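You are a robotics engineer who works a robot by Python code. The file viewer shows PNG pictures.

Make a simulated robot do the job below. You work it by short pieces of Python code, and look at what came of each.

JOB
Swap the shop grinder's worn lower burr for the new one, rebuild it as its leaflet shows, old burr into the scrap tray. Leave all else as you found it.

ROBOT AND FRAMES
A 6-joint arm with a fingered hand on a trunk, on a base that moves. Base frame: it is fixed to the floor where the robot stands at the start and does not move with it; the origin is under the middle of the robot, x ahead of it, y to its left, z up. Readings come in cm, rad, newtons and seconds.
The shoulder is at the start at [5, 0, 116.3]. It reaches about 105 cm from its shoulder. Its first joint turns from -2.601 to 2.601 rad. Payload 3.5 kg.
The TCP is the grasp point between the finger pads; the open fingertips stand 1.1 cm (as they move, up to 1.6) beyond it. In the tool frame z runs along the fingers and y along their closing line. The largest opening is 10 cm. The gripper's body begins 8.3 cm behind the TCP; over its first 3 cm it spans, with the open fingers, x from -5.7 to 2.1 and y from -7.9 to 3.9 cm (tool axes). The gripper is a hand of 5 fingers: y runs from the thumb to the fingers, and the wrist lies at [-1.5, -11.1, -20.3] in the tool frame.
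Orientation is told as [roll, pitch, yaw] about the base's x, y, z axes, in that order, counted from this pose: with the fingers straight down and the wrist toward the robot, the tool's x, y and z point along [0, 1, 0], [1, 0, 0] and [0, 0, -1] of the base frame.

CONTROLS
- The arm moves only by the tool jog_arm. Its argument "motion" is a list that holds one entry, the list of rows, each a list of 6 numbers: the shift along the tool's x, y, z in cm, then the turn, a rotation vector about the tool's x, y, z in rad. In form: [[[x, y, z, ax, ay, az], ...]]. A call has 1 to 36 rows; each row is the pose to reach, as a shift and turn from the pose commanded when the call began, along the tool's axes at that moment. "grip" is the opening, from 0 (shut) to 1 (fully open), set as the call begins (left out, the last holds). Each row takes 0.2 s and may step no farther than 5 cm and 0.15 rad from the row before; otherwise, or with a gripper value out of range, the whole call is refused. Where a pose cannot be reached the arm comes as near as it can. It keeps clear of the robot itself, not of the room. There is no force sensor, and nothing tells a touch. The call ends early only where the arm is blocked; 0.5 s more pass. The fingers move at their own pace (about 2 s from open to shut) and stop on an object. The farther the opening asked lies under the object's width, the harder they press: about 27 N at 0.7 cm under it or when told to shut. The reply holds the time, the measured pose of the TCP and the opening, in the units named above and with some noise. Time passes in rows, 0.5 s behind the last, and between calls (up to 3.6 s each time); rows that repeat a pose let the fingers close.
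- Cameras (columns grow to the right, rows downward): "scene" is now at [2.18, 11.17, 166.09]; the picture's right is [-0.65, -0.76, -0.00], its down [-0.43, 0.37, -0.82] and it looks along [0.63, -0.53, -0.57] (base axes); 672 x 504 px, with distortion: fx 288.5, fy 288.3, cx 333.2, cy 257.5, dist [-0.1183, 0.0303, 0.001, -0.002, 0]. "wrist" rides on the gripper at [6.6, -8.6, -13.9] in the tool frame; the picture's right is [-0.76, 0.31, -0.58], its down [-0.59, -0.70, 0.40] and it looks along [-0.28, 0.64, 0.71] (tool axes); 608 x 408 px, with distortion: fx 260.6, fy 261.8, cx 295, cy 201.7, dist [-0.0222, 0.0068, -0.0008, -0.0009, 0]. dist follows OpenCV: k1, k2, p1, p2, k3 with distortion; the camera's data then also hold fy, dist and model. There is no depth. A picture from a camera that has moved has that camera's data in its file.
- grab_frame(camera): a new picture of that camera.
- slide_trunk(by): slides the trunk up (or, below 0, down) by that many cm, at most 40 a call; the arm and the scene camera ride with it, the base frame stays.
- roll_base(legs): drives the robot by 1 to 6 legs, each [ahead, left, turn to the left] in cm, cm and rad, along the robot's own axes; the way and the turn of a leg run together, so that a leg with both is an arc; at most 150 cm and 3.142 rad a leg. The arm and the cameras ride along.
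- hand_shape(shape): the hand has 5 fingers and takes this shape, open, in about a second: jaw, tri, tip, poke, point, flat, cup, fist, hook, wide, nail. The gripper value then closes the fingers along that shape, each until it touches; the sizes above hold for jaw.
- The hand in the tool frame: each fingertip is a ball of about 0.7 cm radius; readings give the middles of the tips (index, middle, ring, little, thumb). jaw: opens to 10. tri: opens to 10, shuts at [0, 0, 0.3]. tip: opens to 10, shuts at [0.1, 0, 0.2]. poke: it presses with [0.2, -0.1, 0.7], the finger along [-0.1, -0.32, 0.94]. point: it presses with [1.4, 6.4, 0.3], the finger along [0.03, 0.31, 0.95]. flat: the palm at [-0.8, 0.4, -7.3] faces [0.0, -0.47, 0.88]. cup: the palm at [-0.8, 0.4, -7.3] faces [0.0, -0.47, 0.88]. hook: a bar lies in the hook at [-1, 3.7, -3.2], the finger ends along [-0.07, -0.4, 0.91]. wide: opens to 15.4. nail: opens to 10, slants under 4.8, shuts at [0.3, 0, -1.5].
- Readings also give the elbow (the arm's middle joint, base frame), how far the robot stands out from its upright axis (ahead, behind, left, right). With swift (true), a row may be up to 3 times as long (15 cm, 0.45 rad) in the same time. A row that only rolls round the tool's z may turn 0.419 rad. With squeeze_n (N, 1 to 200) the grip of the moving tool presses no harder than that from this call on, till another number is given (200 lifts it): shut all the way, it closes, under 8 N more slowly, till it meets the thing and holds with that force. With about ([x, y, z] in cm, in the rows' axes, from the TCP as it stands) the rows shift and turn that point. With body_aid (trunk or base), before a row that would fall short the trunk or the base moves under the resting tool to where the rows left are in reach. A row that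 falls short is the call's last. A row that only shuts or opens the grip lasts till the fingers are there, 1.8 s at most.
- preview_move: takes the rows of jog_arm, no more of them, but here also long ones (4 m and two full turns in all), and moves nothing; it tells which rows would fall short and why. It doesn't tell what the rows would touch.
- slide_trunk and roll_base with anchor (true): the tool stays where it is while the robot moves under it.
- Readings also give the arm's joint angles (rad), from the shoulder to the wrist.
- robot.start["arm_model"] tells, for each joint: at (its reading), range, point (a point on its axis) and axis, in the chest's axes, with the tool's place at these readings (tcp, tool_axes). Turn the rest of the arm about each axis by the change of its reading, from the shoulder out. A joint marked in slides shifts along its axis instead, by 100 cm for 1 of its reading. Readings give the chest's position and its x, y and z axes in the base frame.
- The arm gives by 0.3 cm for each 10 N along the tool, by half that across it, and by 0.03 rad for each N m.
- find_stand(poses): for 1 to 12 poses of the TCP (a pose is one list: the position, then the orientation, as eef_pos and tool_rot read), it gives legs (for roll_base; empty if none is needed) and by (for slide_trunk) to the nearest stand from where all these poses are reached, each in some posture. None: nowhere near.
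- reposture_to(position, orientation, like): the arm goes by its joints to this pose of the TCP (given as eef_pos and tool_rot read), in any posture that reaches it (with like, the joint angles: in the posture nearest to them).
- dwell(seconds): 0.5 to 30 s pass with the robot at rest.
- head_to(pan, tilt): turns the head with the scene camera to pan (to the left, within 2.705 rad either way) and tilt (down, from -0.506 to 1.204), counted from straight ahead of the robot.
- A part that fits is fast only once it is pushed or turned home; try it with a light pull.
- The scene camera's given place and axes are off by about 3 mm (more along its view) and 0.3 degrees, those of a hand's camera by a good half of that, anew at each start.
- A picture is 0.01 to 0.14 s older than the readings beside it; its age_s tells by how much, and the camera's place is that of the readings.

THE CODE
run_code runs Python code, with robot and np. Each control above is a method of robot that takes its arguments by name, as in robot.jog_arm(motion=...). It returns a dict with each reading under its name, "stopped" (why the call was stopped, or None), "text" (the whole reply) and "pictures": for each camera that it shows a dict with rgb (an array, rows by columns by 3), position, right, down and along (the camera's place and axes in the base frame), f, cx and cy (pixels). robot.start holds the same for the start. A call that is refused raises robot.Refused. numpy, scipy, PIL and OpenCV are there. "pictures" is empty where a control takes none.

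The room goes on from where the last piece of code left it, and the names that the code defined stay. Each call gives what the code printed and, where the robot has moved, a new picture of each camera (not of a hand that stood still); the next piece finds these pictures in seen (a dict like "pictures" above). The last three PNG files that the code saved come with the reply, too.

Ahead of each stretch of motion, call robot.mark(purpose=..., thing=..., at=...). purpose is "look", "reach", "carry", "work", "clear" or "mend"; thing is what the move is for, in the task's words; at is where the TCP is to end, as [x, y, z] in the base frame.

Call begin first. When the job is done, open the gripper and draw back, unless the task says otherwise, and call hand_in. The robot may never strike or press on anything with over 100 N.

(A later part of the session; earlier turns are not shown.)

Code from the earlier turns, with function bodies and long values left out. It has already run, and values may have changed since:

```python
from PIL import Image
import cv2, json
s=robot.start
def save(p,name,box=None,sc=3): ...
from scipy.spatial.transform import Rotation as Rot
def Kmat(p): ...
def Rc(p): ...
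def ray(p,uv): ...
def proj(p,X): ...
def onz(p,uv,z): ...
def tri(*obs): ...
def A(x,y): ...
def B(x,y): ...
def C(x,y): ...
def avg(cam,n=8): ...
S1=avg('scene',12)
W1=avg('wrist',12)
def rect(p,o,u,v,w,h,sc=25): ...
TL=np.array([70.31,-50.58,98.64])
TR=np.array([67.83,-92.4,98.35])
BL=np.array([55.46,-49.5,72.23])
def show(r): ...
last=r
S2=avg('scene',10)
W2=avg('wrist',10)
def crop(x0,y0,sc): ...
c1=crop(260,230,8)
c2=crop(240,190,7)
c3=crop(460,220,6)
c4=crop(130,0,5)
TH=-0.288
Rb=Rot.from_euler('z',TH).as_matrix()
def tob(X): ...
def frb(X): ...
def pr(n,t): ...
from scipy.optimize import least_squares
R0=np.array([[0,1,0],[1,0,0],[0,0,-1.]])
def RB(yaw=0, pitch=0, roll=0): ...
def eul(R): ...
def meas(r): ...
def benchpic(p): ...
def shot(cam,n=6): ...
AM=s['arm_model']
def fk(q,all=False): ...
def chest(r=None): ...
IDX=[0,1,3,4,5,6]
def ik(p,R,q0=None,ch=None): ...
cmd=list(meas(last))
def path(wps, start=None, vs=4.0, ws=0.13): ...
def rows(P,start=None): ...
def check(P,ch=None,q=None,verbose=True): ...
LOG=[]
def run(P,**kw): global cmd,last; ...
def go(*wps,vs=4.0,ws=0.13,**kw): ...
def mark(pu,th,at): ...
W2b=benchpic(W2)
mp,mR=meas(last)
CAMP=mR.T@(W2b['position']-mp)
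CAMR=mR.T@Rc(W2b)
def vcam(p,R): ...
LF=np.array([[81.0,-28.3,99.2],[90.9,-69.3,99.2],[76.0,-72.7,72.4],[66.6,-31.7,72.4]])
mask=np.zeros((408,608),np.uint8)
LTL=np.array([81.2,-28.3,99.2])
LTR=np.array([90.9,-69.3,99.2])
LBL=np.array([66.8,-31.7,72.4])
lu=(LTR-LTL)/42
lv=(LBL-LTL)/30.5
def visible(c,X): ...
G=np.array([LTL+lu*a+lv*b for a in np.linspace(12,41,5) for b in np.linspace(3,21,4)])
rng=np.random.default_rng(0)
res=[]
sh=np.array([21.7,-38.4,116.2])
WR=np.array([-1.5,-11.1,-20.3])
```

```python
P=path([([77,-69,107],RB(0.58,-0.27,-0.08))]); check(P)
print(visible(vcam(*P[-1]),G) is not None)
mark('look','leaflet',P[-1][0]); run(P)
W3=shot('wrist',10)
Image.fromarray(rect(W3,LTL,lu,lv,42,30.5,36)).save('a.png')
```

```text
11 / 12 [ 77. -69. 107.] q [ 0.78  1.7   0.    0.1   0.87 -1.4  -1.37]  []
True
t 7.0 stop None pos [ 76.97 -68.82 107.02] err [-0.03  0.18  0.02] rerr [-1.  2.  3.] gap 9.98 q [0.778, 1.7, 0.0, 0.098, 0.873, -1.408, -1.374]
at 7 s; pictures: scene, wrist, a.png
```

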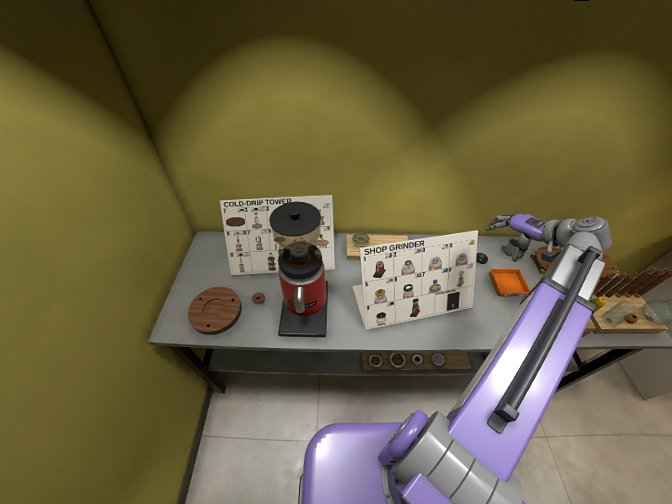

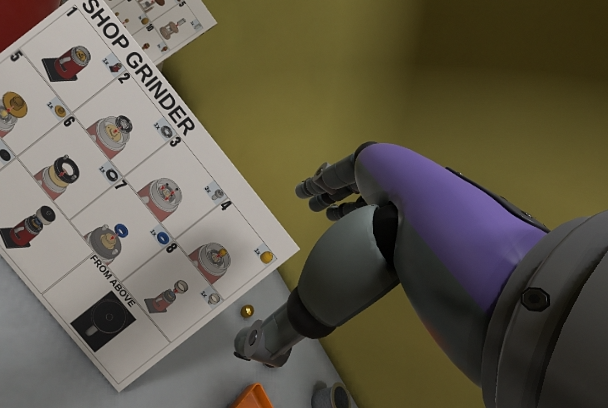

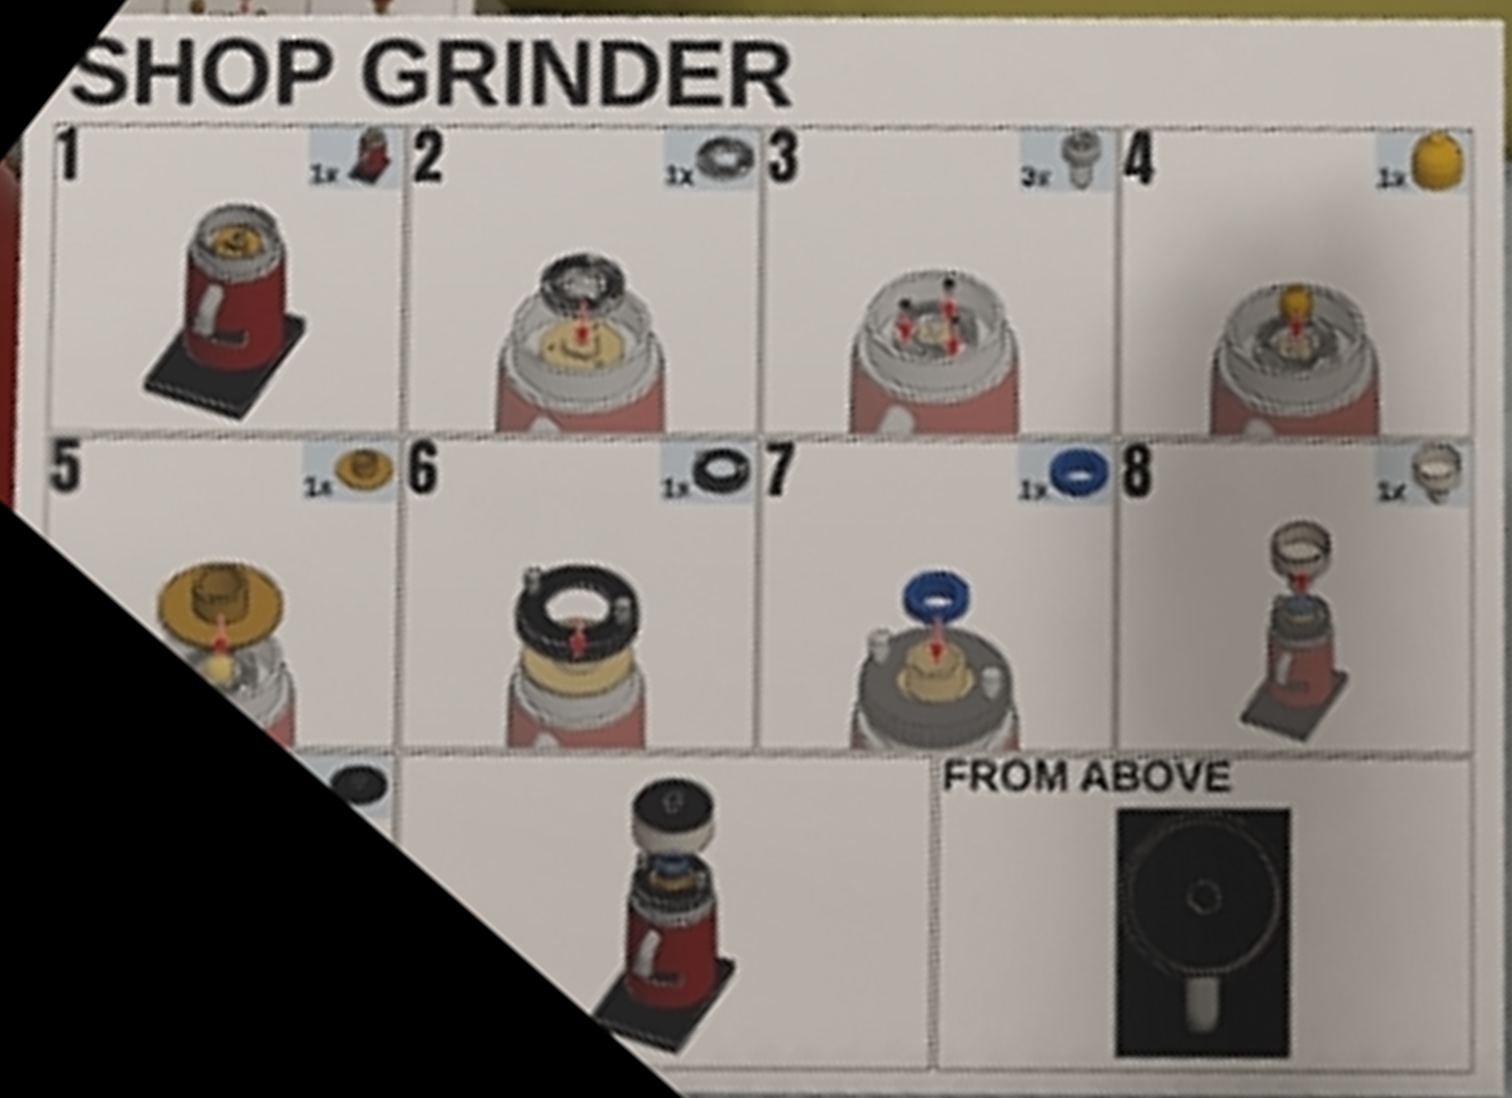

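```python
W3=shot('wrist',25)
Image.fromarray(rect(W3,LTL+lu*11+lv*3,lu,lv,20,9.5,75)).save('a.png')
Image.fromarray(rect(W3,LTL+lu*11+lv*12,lu,lv,20,9.5,75)).save('b.png')
Image.fromarray(rect(W3,LTL+lu*27+lv*3,lu,lv,15,18.5,65)).save('c.png')
```

```text
at 7 s; pictures: a.png, b.png, c.png
```

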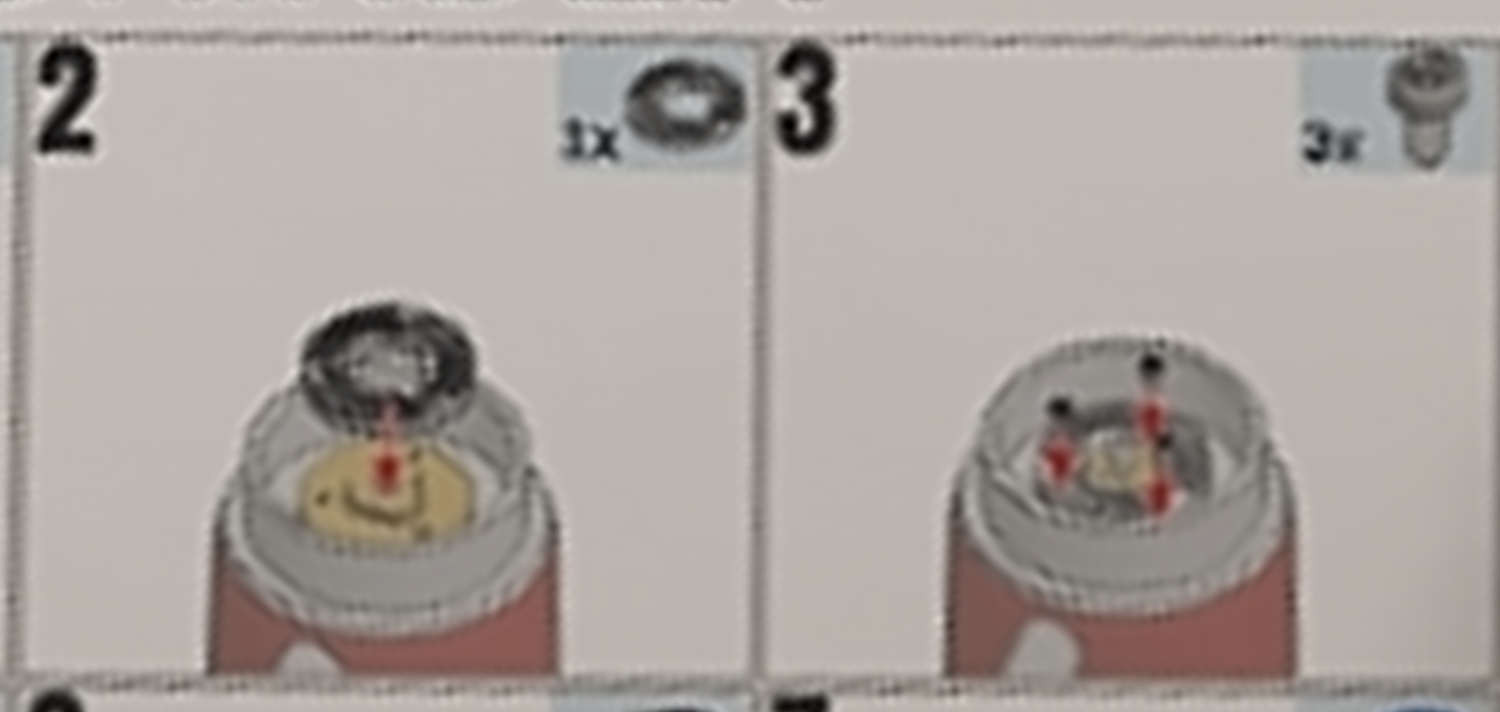

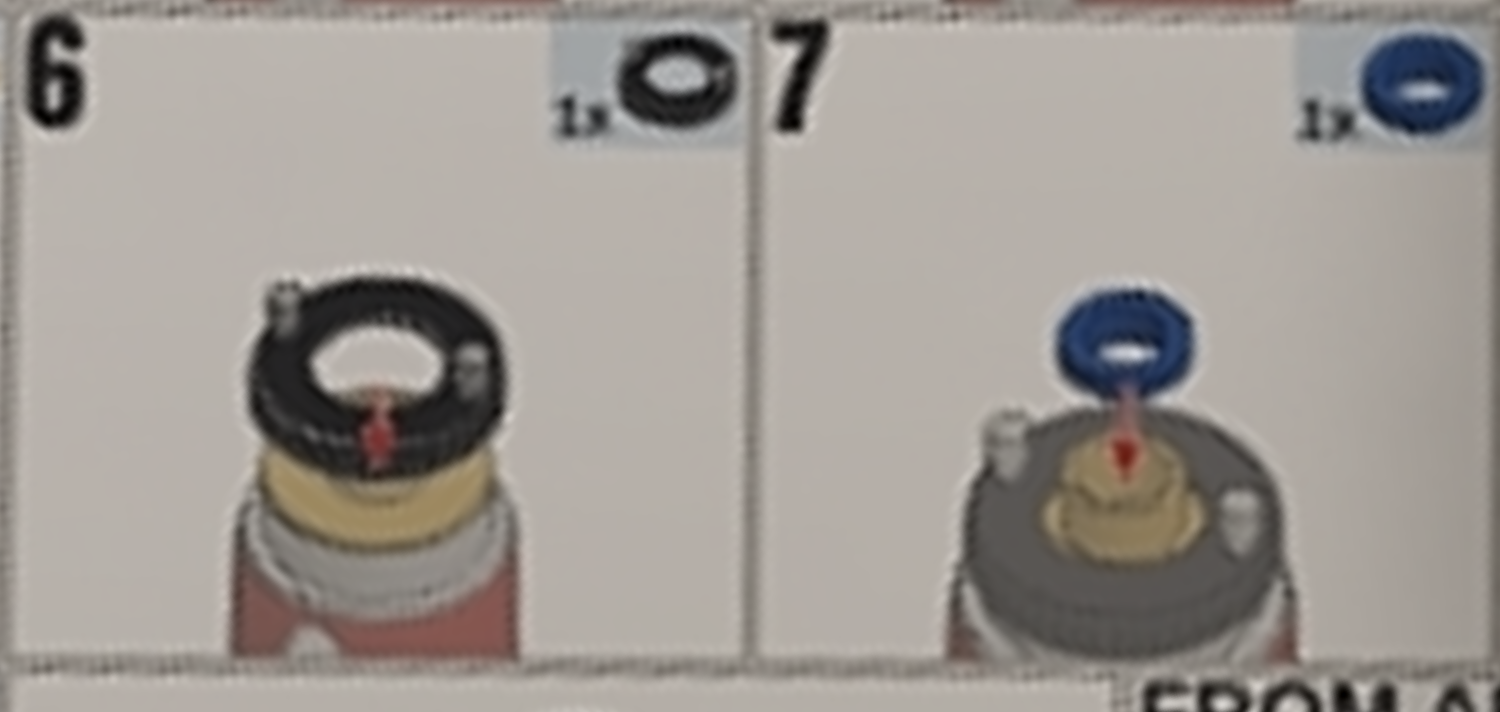

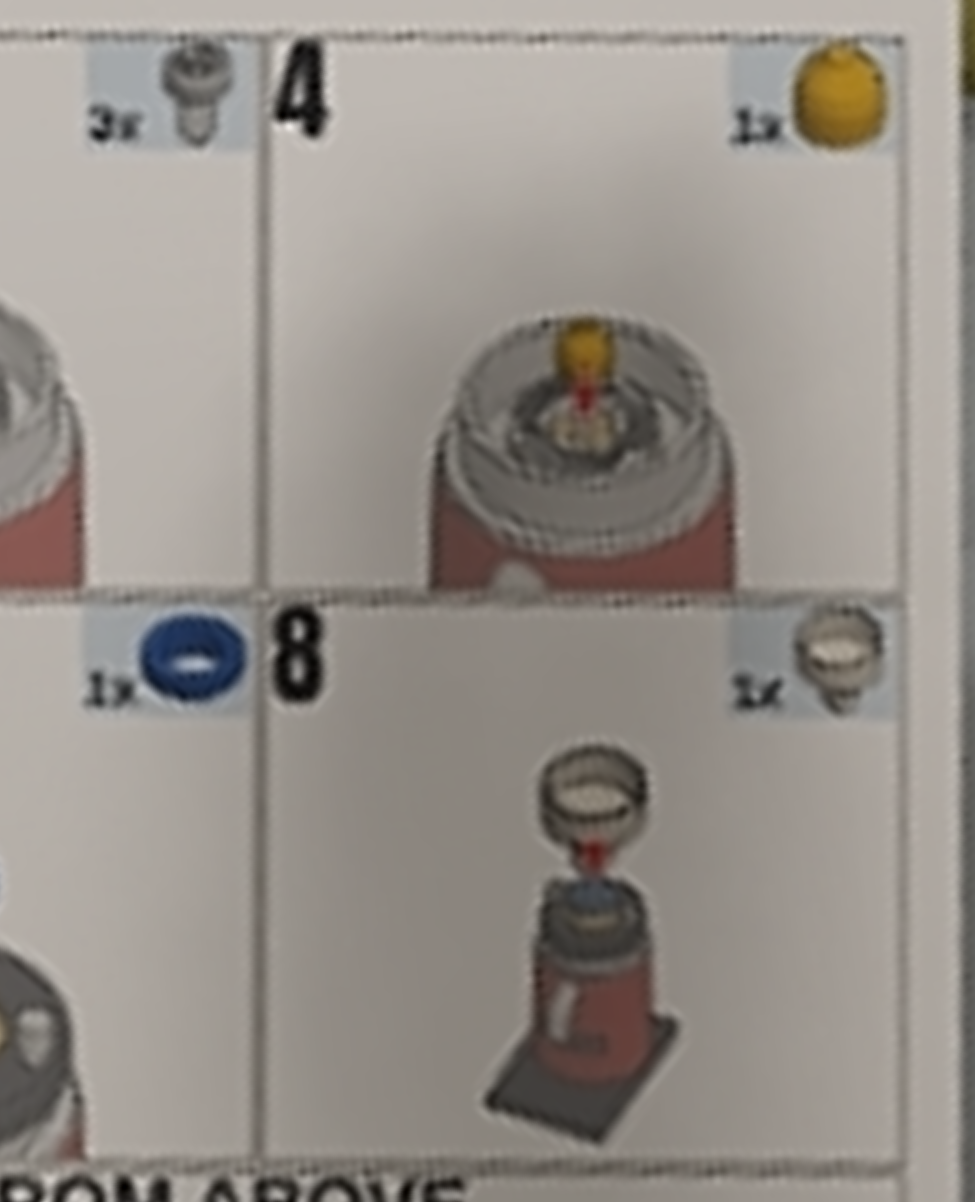

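```python
GX=np.array([78.6,-9.9])
mark('reach','hopper lid',[*GX,114.1])
r=robot.hand_shape(shape='tri'); last=r; print(r['fingertips'],r['finger_gap'])
P=path([([79,-45,117],RB(0.45,-0.1)),([78.6,-22,121],RB(0.45)),([*GX,120],RB(0.45))]); check(P)
r=run(P,grip=0.55); print(r['fingertips'])
W4=shot('wrist',8); save(W4,'a.png',(100,50,450,408),3.5)
```

```text
[[0.89, 5.44, 0.0], [-0.94, 5.67, 0.41], [-2.46, -1.6, -3.71], [-3.63, -1.31, -4.02], [-0.05, -5.84, 0.31]] 9.97
16 / 17 [ 78.6  -9.9 120. ] q [-0.42  2.    0.    0.09  0.01 -1.36 -0.01]  []
t 12.5 stop None pos [ 78.42 -10.01 120.09] err [-0.18 -0.11  0.09] rerr [ 1. -2.  1.] gap 5.59 q [-0.417, 2.004, 0.0, 0.094, 0.01, -1.358, -0.016]
[[0.88, 3.56, 0.38], [-0.87, 3.42, 0.4], [-2.37, -1.58, -4.14], [-3.34, -1.48, -4.93], [-0.03, -3.45, 0.31]]
at 12 s; pictures: scene, wrist, a.png
```

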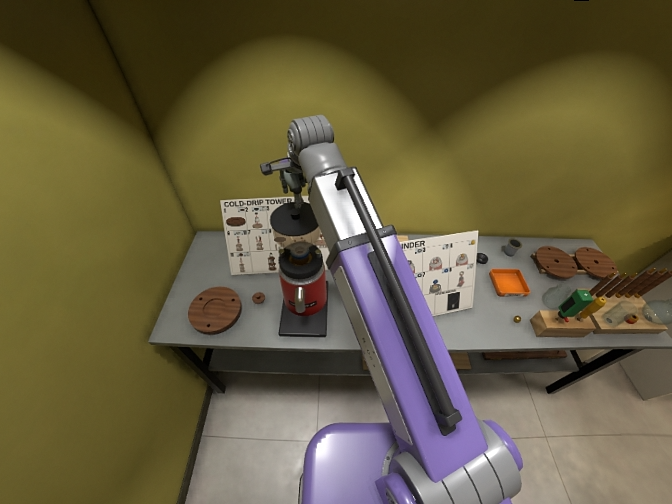

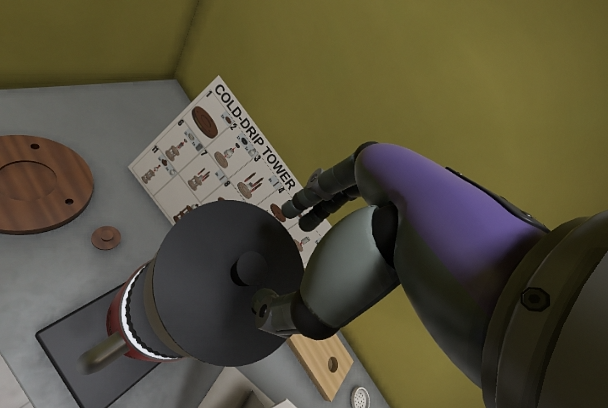

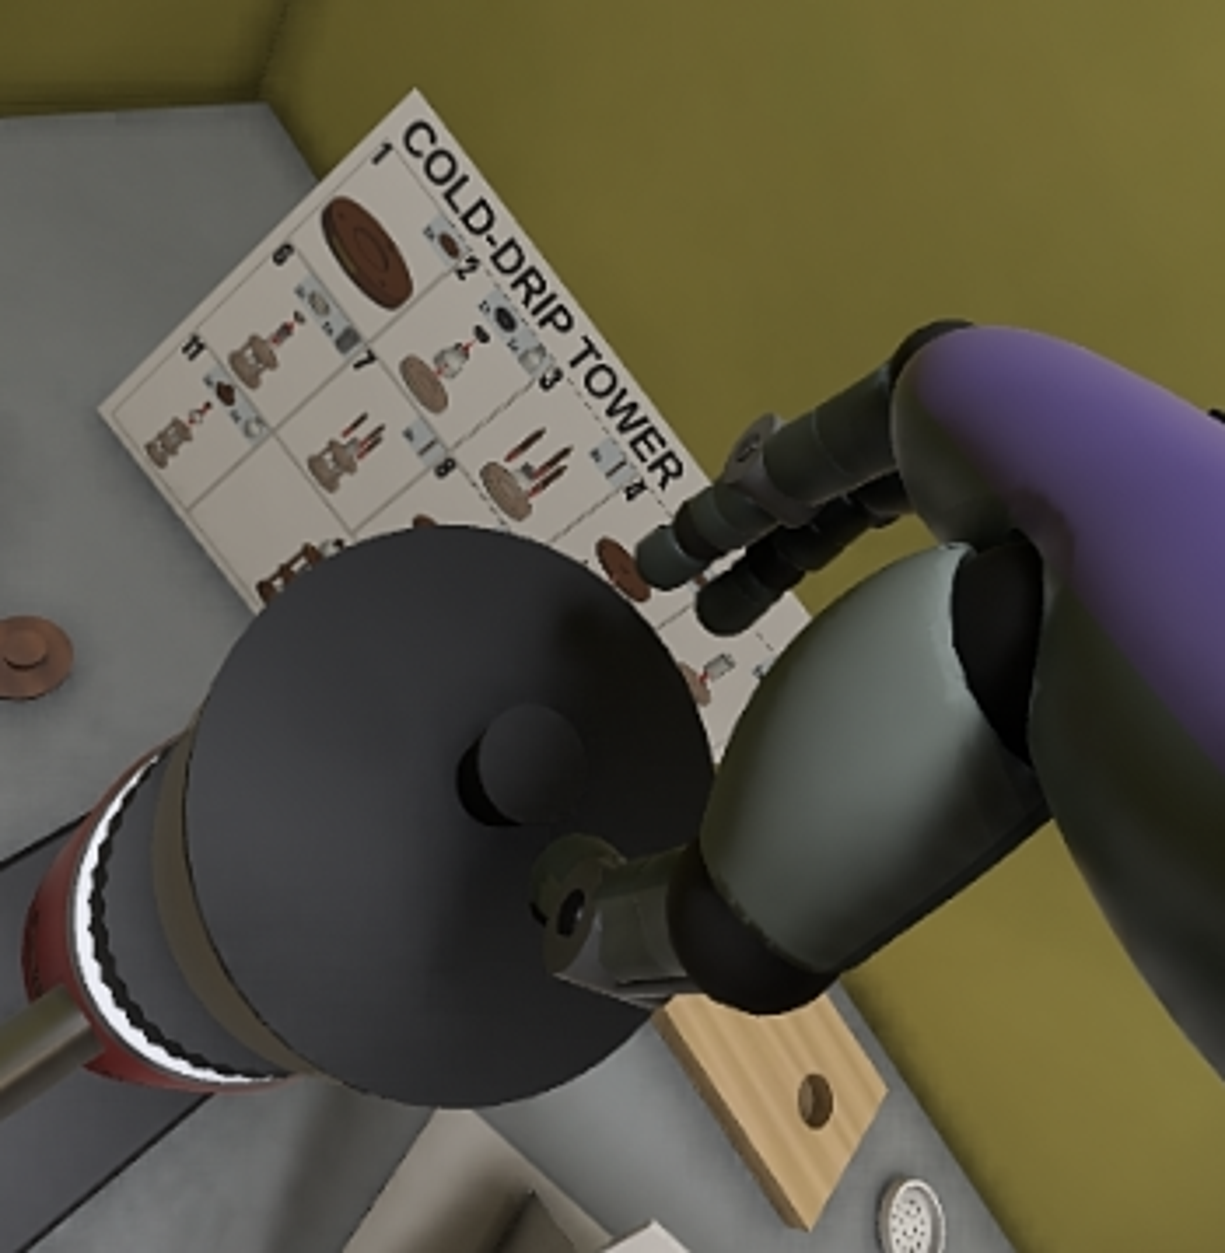

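```python
from scipy.ndimage import map_coordinates,gaussian_filter
S1b=benchpic(S1);S2b=benchpic(S2);W1b=benchpic(W1)
def circ(c,r,n=72,a0=0,a1=2*np.pi):
    t=np.linspace(a0,a1,n); return np.array(c)+np.c_[r*np.cos(t),r*np.sin(t),0*t]
def fitpts(obs,x0,fix=()):
    # obs: [(pic,[uv..])]; horizontal circle x=(a,l,z,r)
    x0=np.array(x0,float);fr=[i for i in range(4) if i not in fix]
    RY=[[ray(p,uv) for uv in U] for p,U in obs]
    def f(y):
        x=x0.copy();x[fr]=y;o=[]
        for (p,U),rr in zip(obs,RY):
            for oo,d in rr:
                t=(x[2]-oo[2])/d[2];X=oo+d*t; o.append((np.hypot(*(X[:2]-x[:2]))-x[3])/t*p['f'])
        return np.array(o)
    o=least_squares(f,x0[fr],loss='soft_l1',f_scale=0.4);x=x0.copy();x[fr]=o.x
    return x,float(np.sqrt(np.mean(o.fun**2)).round(2))
def edges(p,x,a0=0,a1=2*np.pi,w=3,n=60,sign=0,thr=2):
    g=gaussian_filter(p['rgb'].astype(float),(0.6,0.6,0))
    U=proj(p,circ(x[:3],x[3],n,a0,a1));U2=proj(p,circ(x[:3],x[3]*1.02,n,a0,a1))
    T=np.gradient(U,axis=0);N=np.c_[T[:,1],-T[:,0]];N/=np.linalg.norm(N,axis=1)[:,None];N*=np.sign(((U2-U)*N).sum(1))[:,None]
    t=np.arange(-w,w+.01,.1);out=[]
    for u_,n_ in zip(U,N):
        Q=u_+t[:,None]*n_
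        if Q.min()<1 or Q[:,0].max()>g.shape[1]-2 or Q[:,1].max()>g.shape[0]-2: continue
        v=np.stack([map_coordinates(g[...,k],[Q[:,1],Q[:,0]],order=1) for k in range(3)],1)
        d=(v[10:]-v[:-10]); m=np.linalg.norm(d,axis=1) if sign==0 else sign*d.mean(1)
        i=m.argmax()
        if m[i]>thr and 0<i<len(m)-1: out.append(Q[i+5])
    return out
def fitc(views,x0,fix=(),it=3,w=3,**kw):
    x=np.array(x0,float)
    for k in range(it):
        obs=[(v[0],edges(v[0],x,*(v[1:3] if len(v)>1 else ()),w=w if k==0 else min(w,2),**kw)) for v in views]
        x,e=fitpts(obs,x,fix)
    return x,e,[len(o[1]) for o in obs]
def draw(p,name,box,sc,curves=(),pts=(),gain=1.0,gamma=1.0):
    im=np.clip(255*(p['rgb']/255.*gain)**gamma,0,255).astype(np.uint8)
    im=np.array(Image.fromarray(im).crop(box).resize((int((box[2]-box[0])*sc),int((box[3]-box[1])*sc)),Image.BICUBIC))
    T=lambda X:((np.atleast_2d(proj(p,X))+.5-box[:2])*sc)
    for c in curves:
        for q in T(c): cv2.circle(im,(int(q[0]),int(q[1])),1,(0,255,0),-1)
    for X in pts:
        q=T(X)[0]; cv2.drawMarker(im,(int(q[0]),int(q[1])),(255,0,255),cv2.MARKER_CROSS,12,1)
    Image.fromarray(im).save(name)
c5=crop(100,50,3.5)
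print(onz(W4,c5(530,762),114.9))
x,e=fitpts([(W4,[c5(*q) for q in[(450,524),(260,610),(186,810),(230,985),(450,1108),(620,1040),(700,720),(600,570)]]),(S2b,[c2(*q) for q in[(208,215),(390,82),(562,190),(380,320),(260,295),(520,270)]])],[78.6,-9.9,112.8,6.3]);print(x,e)
print(fitc([(W4,-0.3,4.0),(S2b,),(S1b,)],x)); print(fitc([(S2b,),(S1b,)],x));print(fitc([(W4,-0.3,4.0)],x,fix=(3,)))
print('socket',onz(W4,c5(815,1100),74.6),onz(W4,c5(808,1225),74.6),onz(W4,c5(888,1090),74.6))
print('woodknob',onz(W4,(106,238),73),'disc',onz(W4,(94,185),74))
draw(W4,'a.png',(100,150,350,400),5,[circ(x[:3],x[3]),circ([x[0],x[1],x[2]+2],1.2)],gamma=0.6)
```

```text
[ 78.4   -9.66 114.9 ]
[ 78.38  -9.71 113.12   6.78] 0.85
(array([ 78.47,  -9.86, 113.01,   6.9 ]), 0.75, [51, 58, 60])
(array([ 78.5 ,  -9.9 , 113.08,   7.02]), 0.48, [60, 60])
(array([ 78.35,  -9.74, 113.1 ,   6.78]), 0.44, [57])
socket [105.27 -46.63  74.6 ] [ 99.29 -51.31  74.6 ] [111.37 -51.54  74.6 ]
woodknob [78.32  8.04 73.  ] disc [81.19 18.89 74.  ]
at 12 s; pictures: a.png
```

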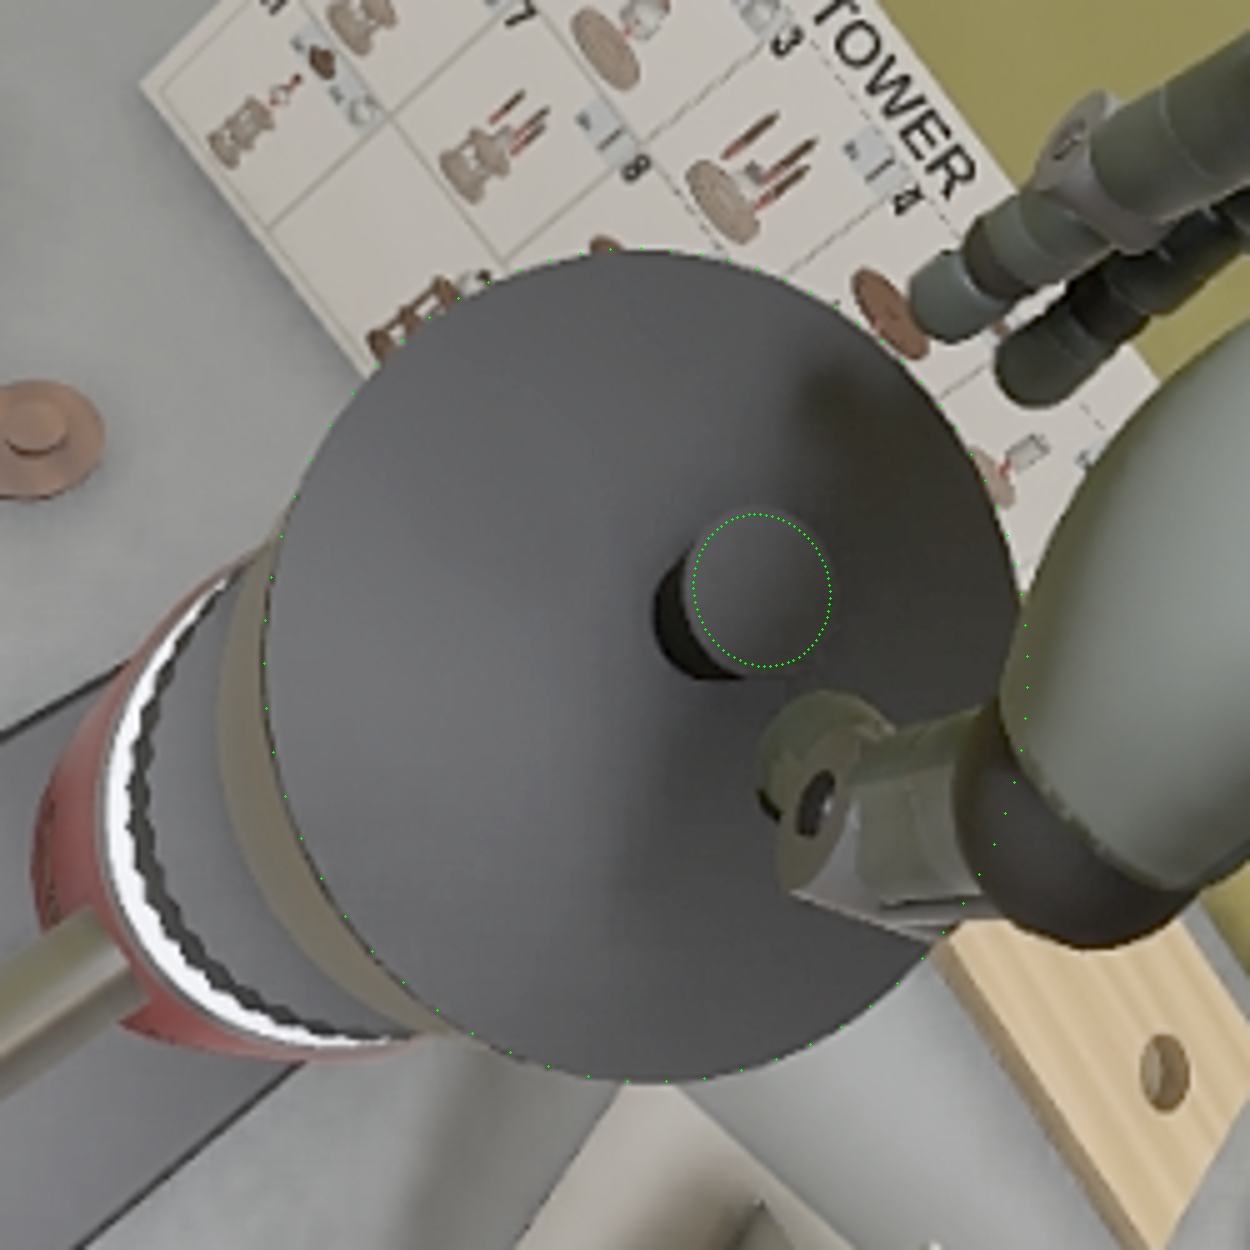

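```python
GX=np.array([78.45,-9.8])
def hold(n=1): return [(cmd[0].copy(),cmd[1].copy())]*n
def close(g=0,**kw):
    r=run(hold(),grip=g,**kw); print('tips',r['fingertips']); return r
mark('reach','hopper lid',[*GX,114.4])
go(([*GX,116.5],None,2.0),([*GX,114.4],None,1.2),grip=0.5)
close(squeeze_n=20)
W5=shot('wrist',6)
mark('carry','hopper lid',[*GX,118])
r=go(([*GX,115.6],None,0.6),([*GX,118],None,1.2)); print(r['fingertips'])
W6=shot('wrist',6);S3=shot('scene',6)
save(W5,'a.png',(100,130,400,408),3.5);save(W6,'b.png',(100,130,400,408),3.5);save(S3,'c.png',(250,160,350,300),7)
```

```text
t 13.7 stop None pos [ 78.39  -9.62 114.44] err [-0.06  0.18  0.04] rerr [-1. -3.  1.] gap 5.01 q [-0.421, 1.911, 0.0, 0.073, 0.009, -1.265, -0.012]
t 15.5 stop None pos [ 78.41  -9.61 114.42] err [-0.04  0.19  0.02] rerr [ 1. -2.  1.] gap 2.07 q [-0.421, 1.911, 0.0, 0.073, 0.009, -1.264, -0.012]
tips [[0.93, 1.01, 0.26], [-0.9, 1.53, 0.34], [-2.33, -1.62, -4.09], [-3.33, -1.65, -4.79], [-0.01, -2.21, 0.25]]
t 16.8 stop None pos [ 78.57  -9.61 118.23] err [0.12 0.19 0.23] rerr [-1. -3.  1.] gap 1.3 q [-0.421, 1.974, 0.0, 0.087, 0.007, -1.326, -0.012]
[[1.0, 0.96, 0.34], [-0.92, 1.36, 0.39], [-2.33, -1.97, -5.22], [-3.14, -1.77, -6.12], [0.11, -1.8, 0.24]]
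at 17 s; pictures: scene, wrist, a.png, b.png, c.png
```

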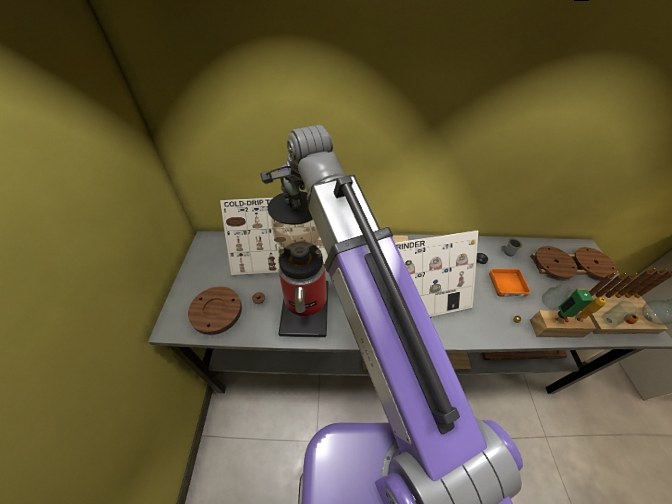

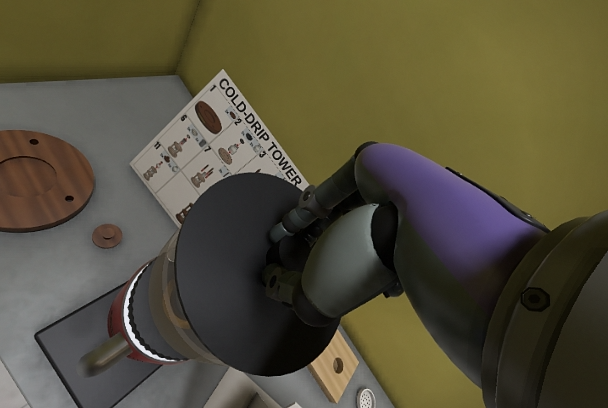

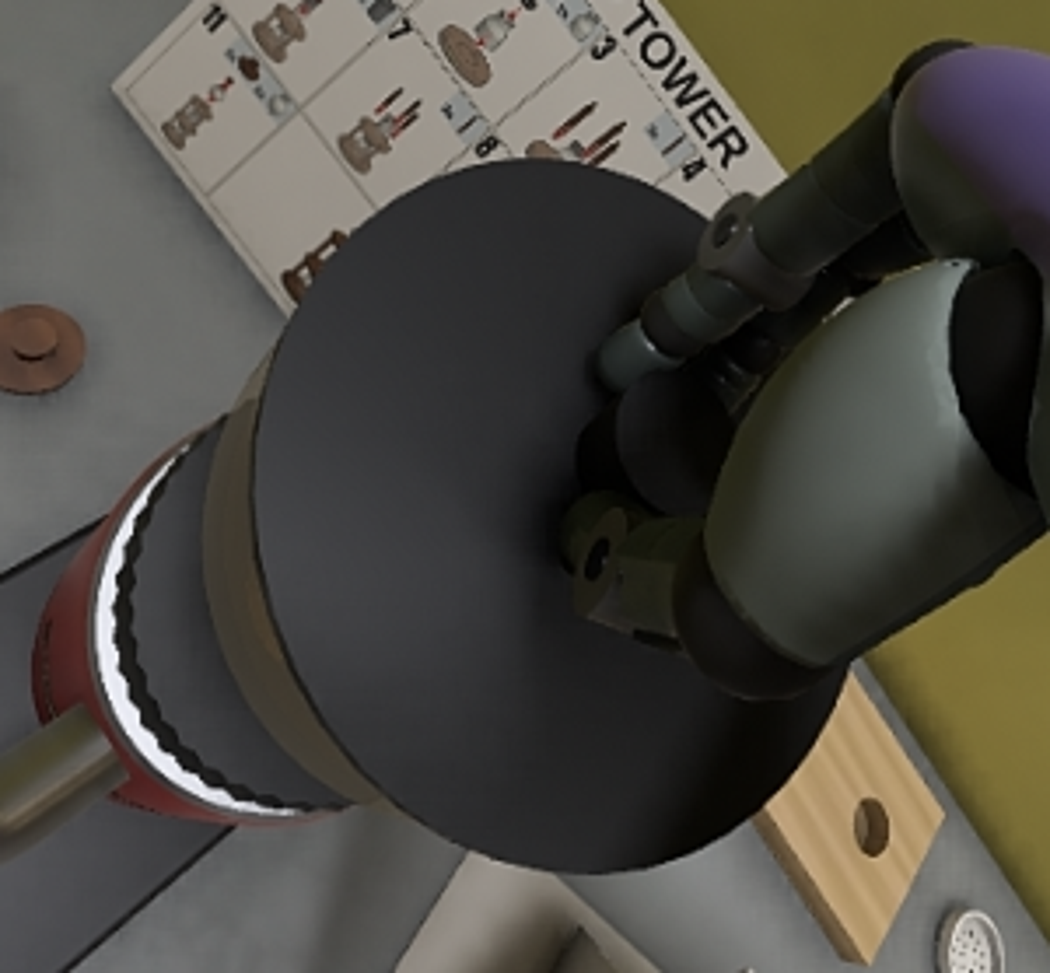

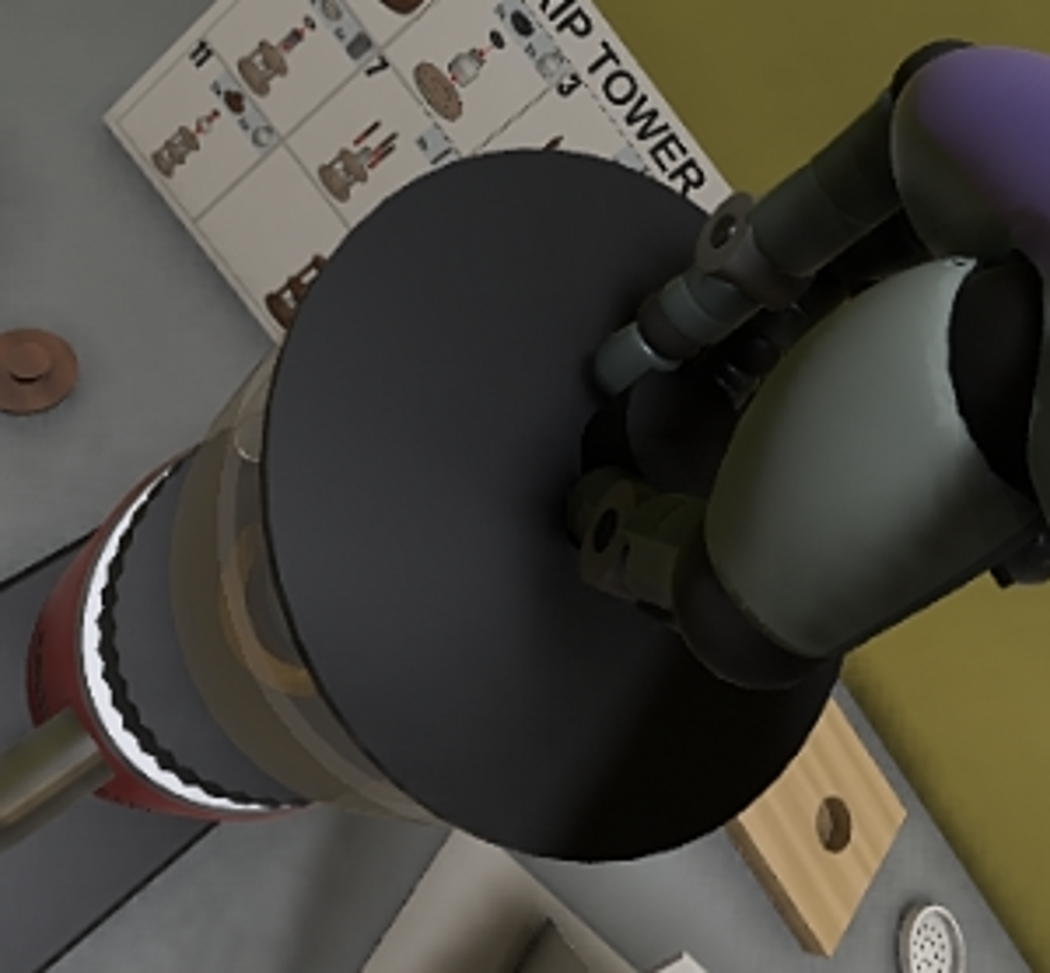

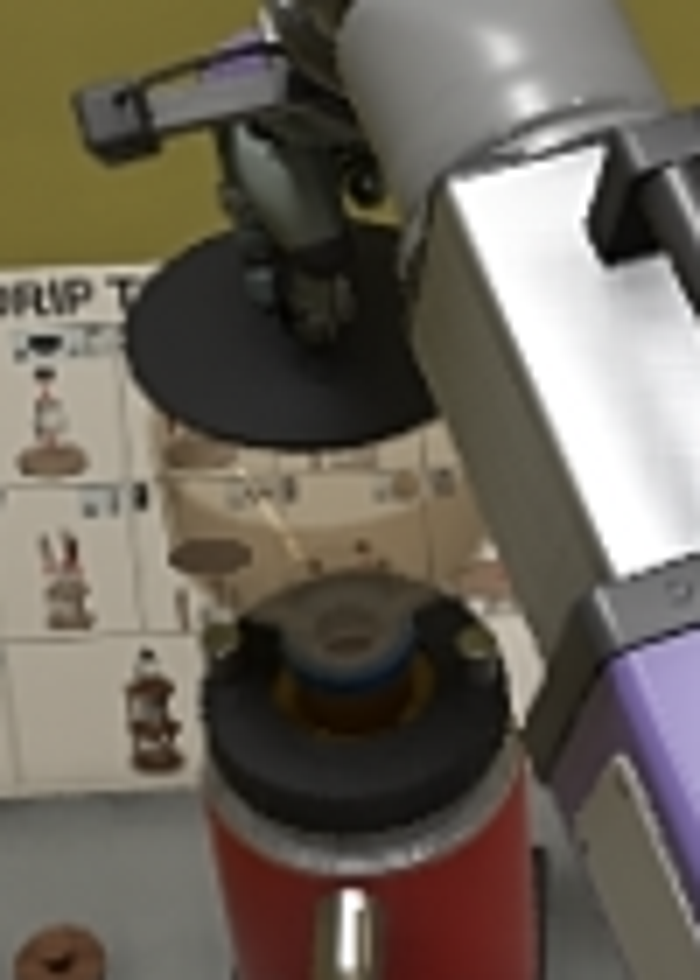

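```python
print(fitc([(W5,0.3,4.0)],[78.4,-9.75,113.1,6.78],fix=(3,)),fitc([(W6,0.3,4.0)],[78.8,-9.5,116.9,6.78],fix=(3,)))
LIDP=np.array([68.2,6.2])
P=path([([72,1,118],RB(0.45)),([*LIDP,108],RB(0.45)),([*LIDP,80],None),([*LIDP,77],None,1.5)]); check(P)
mark('carry','hopper lid',[*LIDP,74.6]); r=run(P); print(r['fingertips'])
W7=shot('wrist',6);S3=shot('scene',6)
save(S3,'c.png',(180,240,340,370),7)
```

```text
(array([ 78.02, -10.01, 113.63,   6.78]), 0.8, [41]) (array([ 78.44,  -9.7 , 117.16,   6.78]), 0.96, [22])
15 / 16 [68.2  6.2 77. ] q [-0.78  1.23  0.    0.08 -0.35 -0.64  0.57]  []
t 20.4 stop None pos [68.31  6.26 76.83] err [ 0.11  0.06 -0.17] rerr [ 1. -2.  1.] gap 1.07 q [-0.78, 1.229, 0.0, 0.084, -0.349, -0.639, 0.565]
[[0.86, 0.91, 0.22], [-0.99, 1.39, 0.43], [-2.18, -1.86, -5.49], [-3.11, -1.66, -6.21], [-0.12, -1.79, 0.17]]
at 20 s; pictures: scene, wrist, c.png
```

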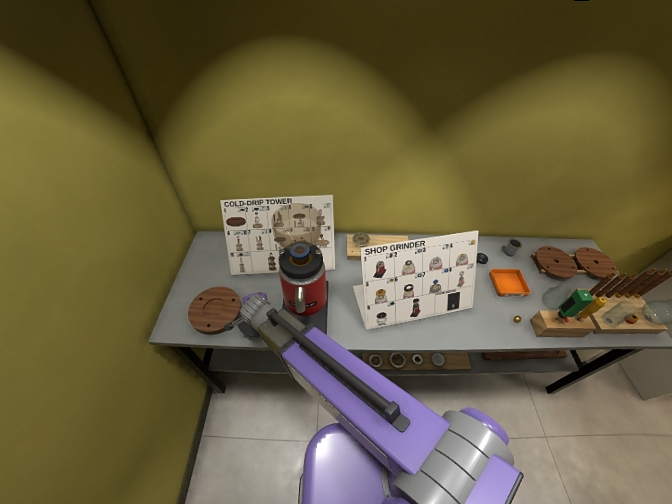

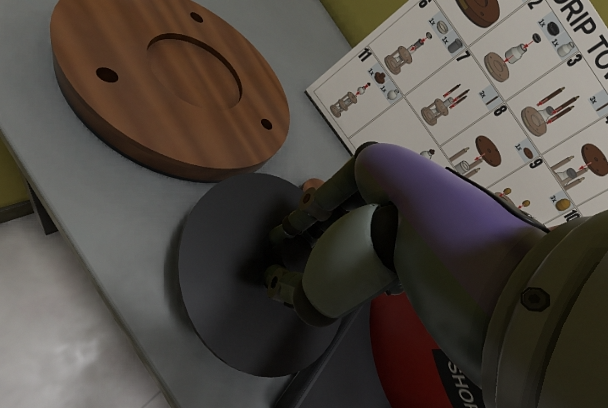

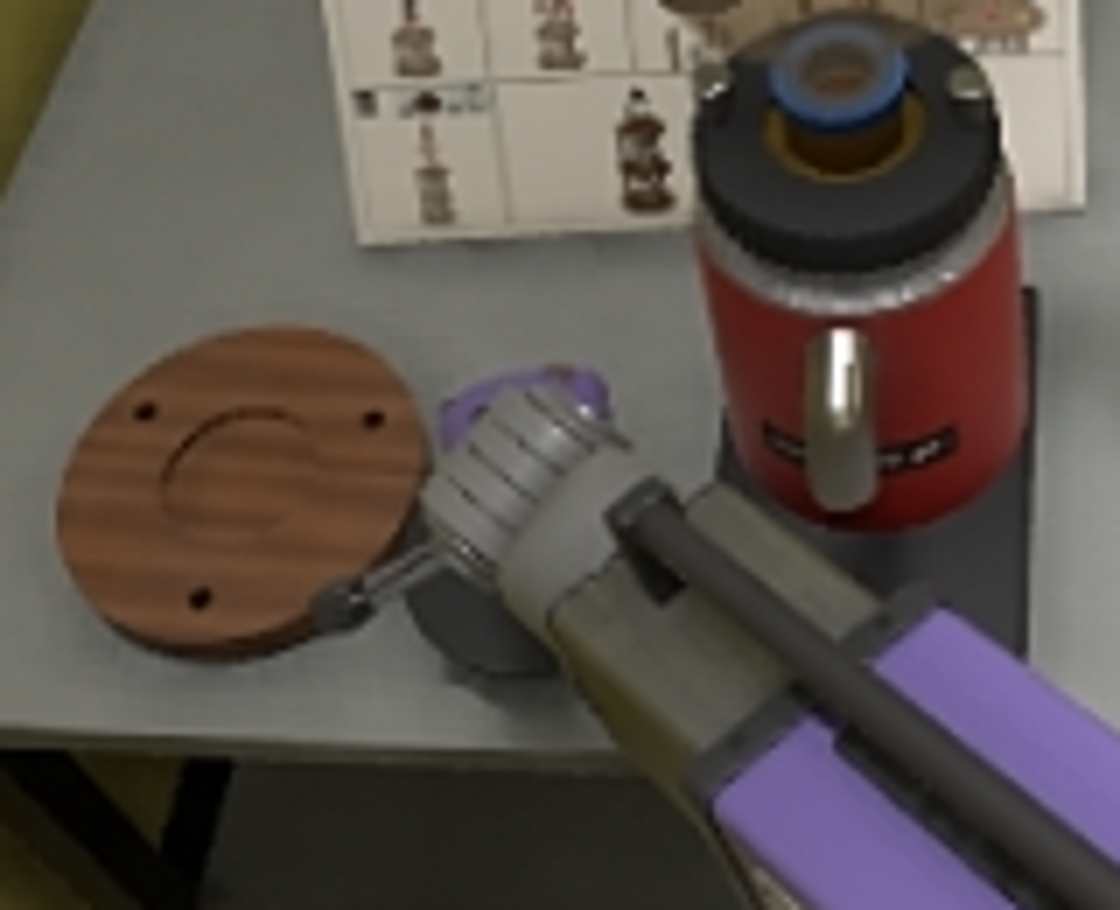

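```python
print(tri((W4,c5(98,410)),(W7,(304.5,91)),(S2b,(230.5,274.5))))
print(tri((W4,(68.5,201.5)),(W7,(266.5,124))), tri((W4,(34.5,146.5)),(W7,(196,17))))
r=go(([*LIDP,75.4],None,0.8),([*LIDP,74.7],None,0.35)); print(r['fingertips'])
W8=shot('wrist',6)
d=np.abs(W8['rgb'].astype(int)-W7['rgb']).astype(np.uint8)
save(W8,'a.png',(140,140,400,408),4)
for W in (W7,W8): print(fitpts([(W,edges(W,[68.5,6.4,W['position'][2]-13.71-1.2,6.78],0.9,4.0,w=5))],[68.5,6.4,W['position'][2]-13.71-1.2,6.78],fix=(3,)),W['position'][2]-13.71)
```

```text
(array([89.65, 21.6 , 72.15]), [0.34, 0.39, 0.54])
(array([76.03, 16.72, 74.61]), [0.16, 0.16]) (array([76.08, 29.31, 74.45]), [0.14, 0.14])
t 21.6 stop None pos [68.05  6.2  74.74] err [-0.15  0.    0.04] rerr [-1. -3.  1.] gap 1.23 q [-0.784, 1.192, 0.0, 0.091, -0.37, -0.607, 0.593]
[[0.82, 0.81, 0.23], [-1.18, 1.29, 0.28], [-2.18, -1.86, -5.49], [-3.11, -1.66, -6.21], [-0.12, -1.79, 0.17]]
(array([68.01,  6.08, 76.91,  6.78]), 1.88) 77.0
(array([67.69,  5.84, 75.18,  6.78]), 2.08) 74.93
at 22 s; pictures: scene, wrist, a.png
```

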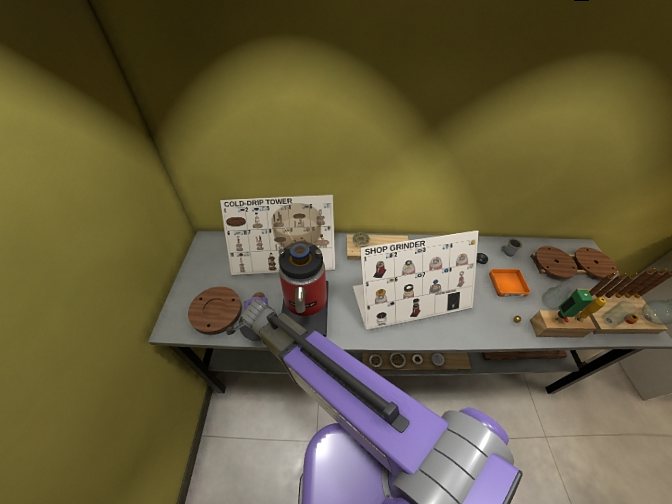

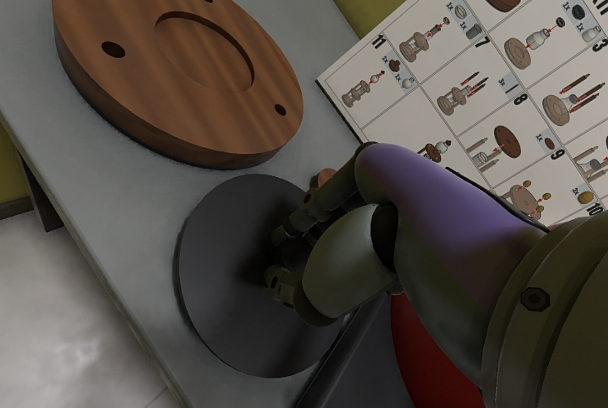

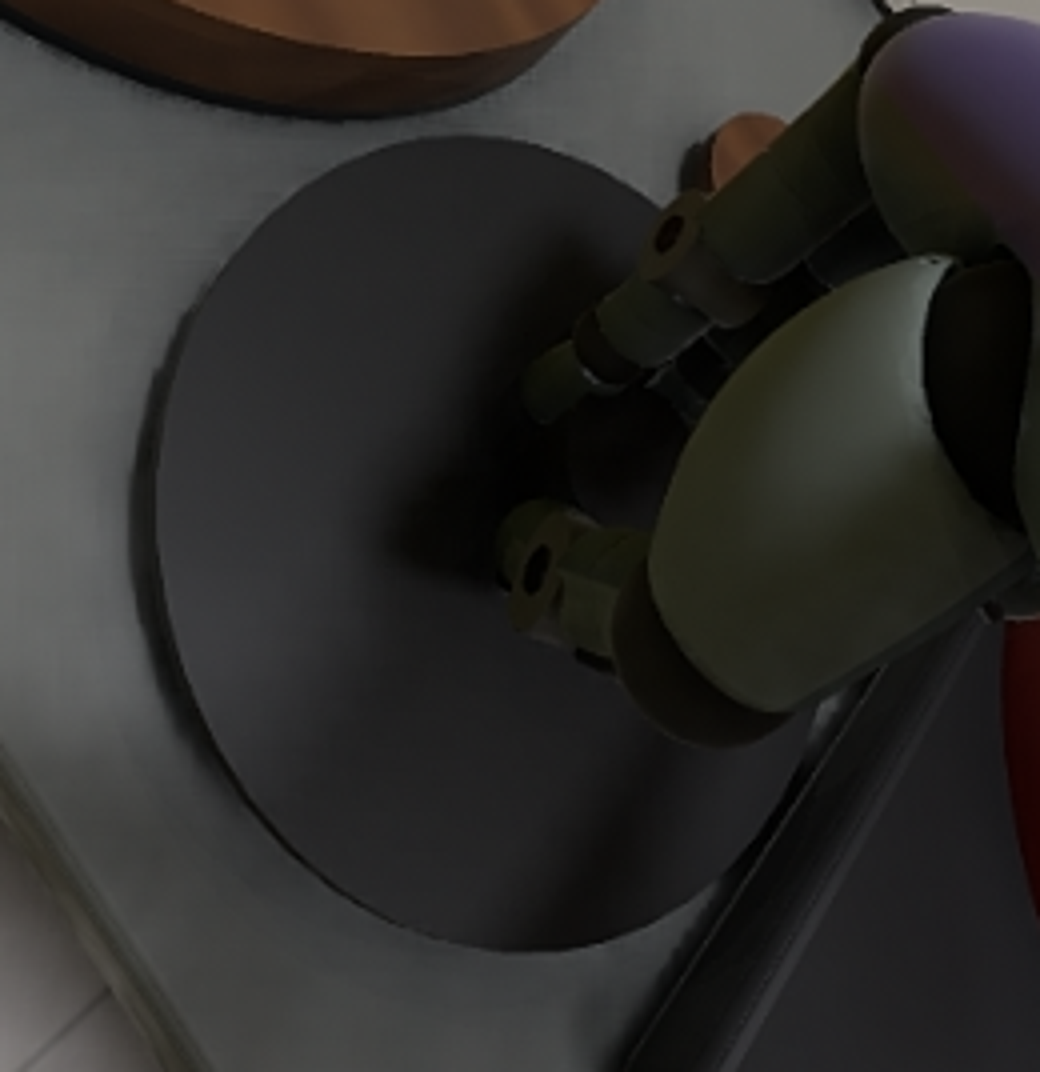

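```python
mark('clear','hopper lid',[*LIDP,80])
close(0.45)
go(([*LIDP,80],None,2.5))
W9=shot('wrist',5)
mark('reach','hopper',[*GX,111])
P=path([([68,5,112],None,4.8),([73,-2,120],None,4.5),([*GX,120],RB(0.45))]);run(P,grip=1.0)
r=robot.hand_shape(shape='wide'); last=r; print(r['fingertips'],r['finger_gap'])
W10=shot('wrist',6);S3=shot('scene',6)
save(W10,'a.png',(100,100,450,408),3.5);save(S3,'c.png',(250,130,350,300),7);save(W9,'b.png',(100,100,450,408),3)
```

```text
t 23.6 stop None pos [68.15  6.28 74.78] err [-0.05  0.08  0.08] rerr [-1. -3.  1.] gap 4.66 q [-0.784, 1.192, 0.0, 0.091, -0.37, -0.606, 0.592]
tips [[0.88, 2.97, 0.44], [-0.88, 2.96, 0.47], [-2.36, -1.75, -4.14], [-3.33, -1.61, -4.98], [-0.08, -3.18, 0.22]]
t 24.8 stop None pos [68.33  6.29 79.9 ] err [ 0.13  0.09 -0.1 ] rerr [ 1. -2.  1.] gap 4.66 q [-0.78, 1.279, 0.0, 0.075, -0.328, -0.689, 0.539]
t 27.8 stop None pos [ 78.27  -9.79 119.88] err [-0.18  0.01 -0.12] rerr [ 3. -1.  3.] gap 9.82 q [-0.419, 2.004, 0.0, 0.093, 0.01, -1.356, -0.014]
[[0.65, 8.23, -1.91], [-1.1, 8.17, -1.59], [-3.01, 7.91, -1.51], [-4.85, 6.84, -3.2], [-0.11, -8.48, -1.29]] 15.21
at 29 s; pictures: scene, wrist, a.png, c.png, b.png
```

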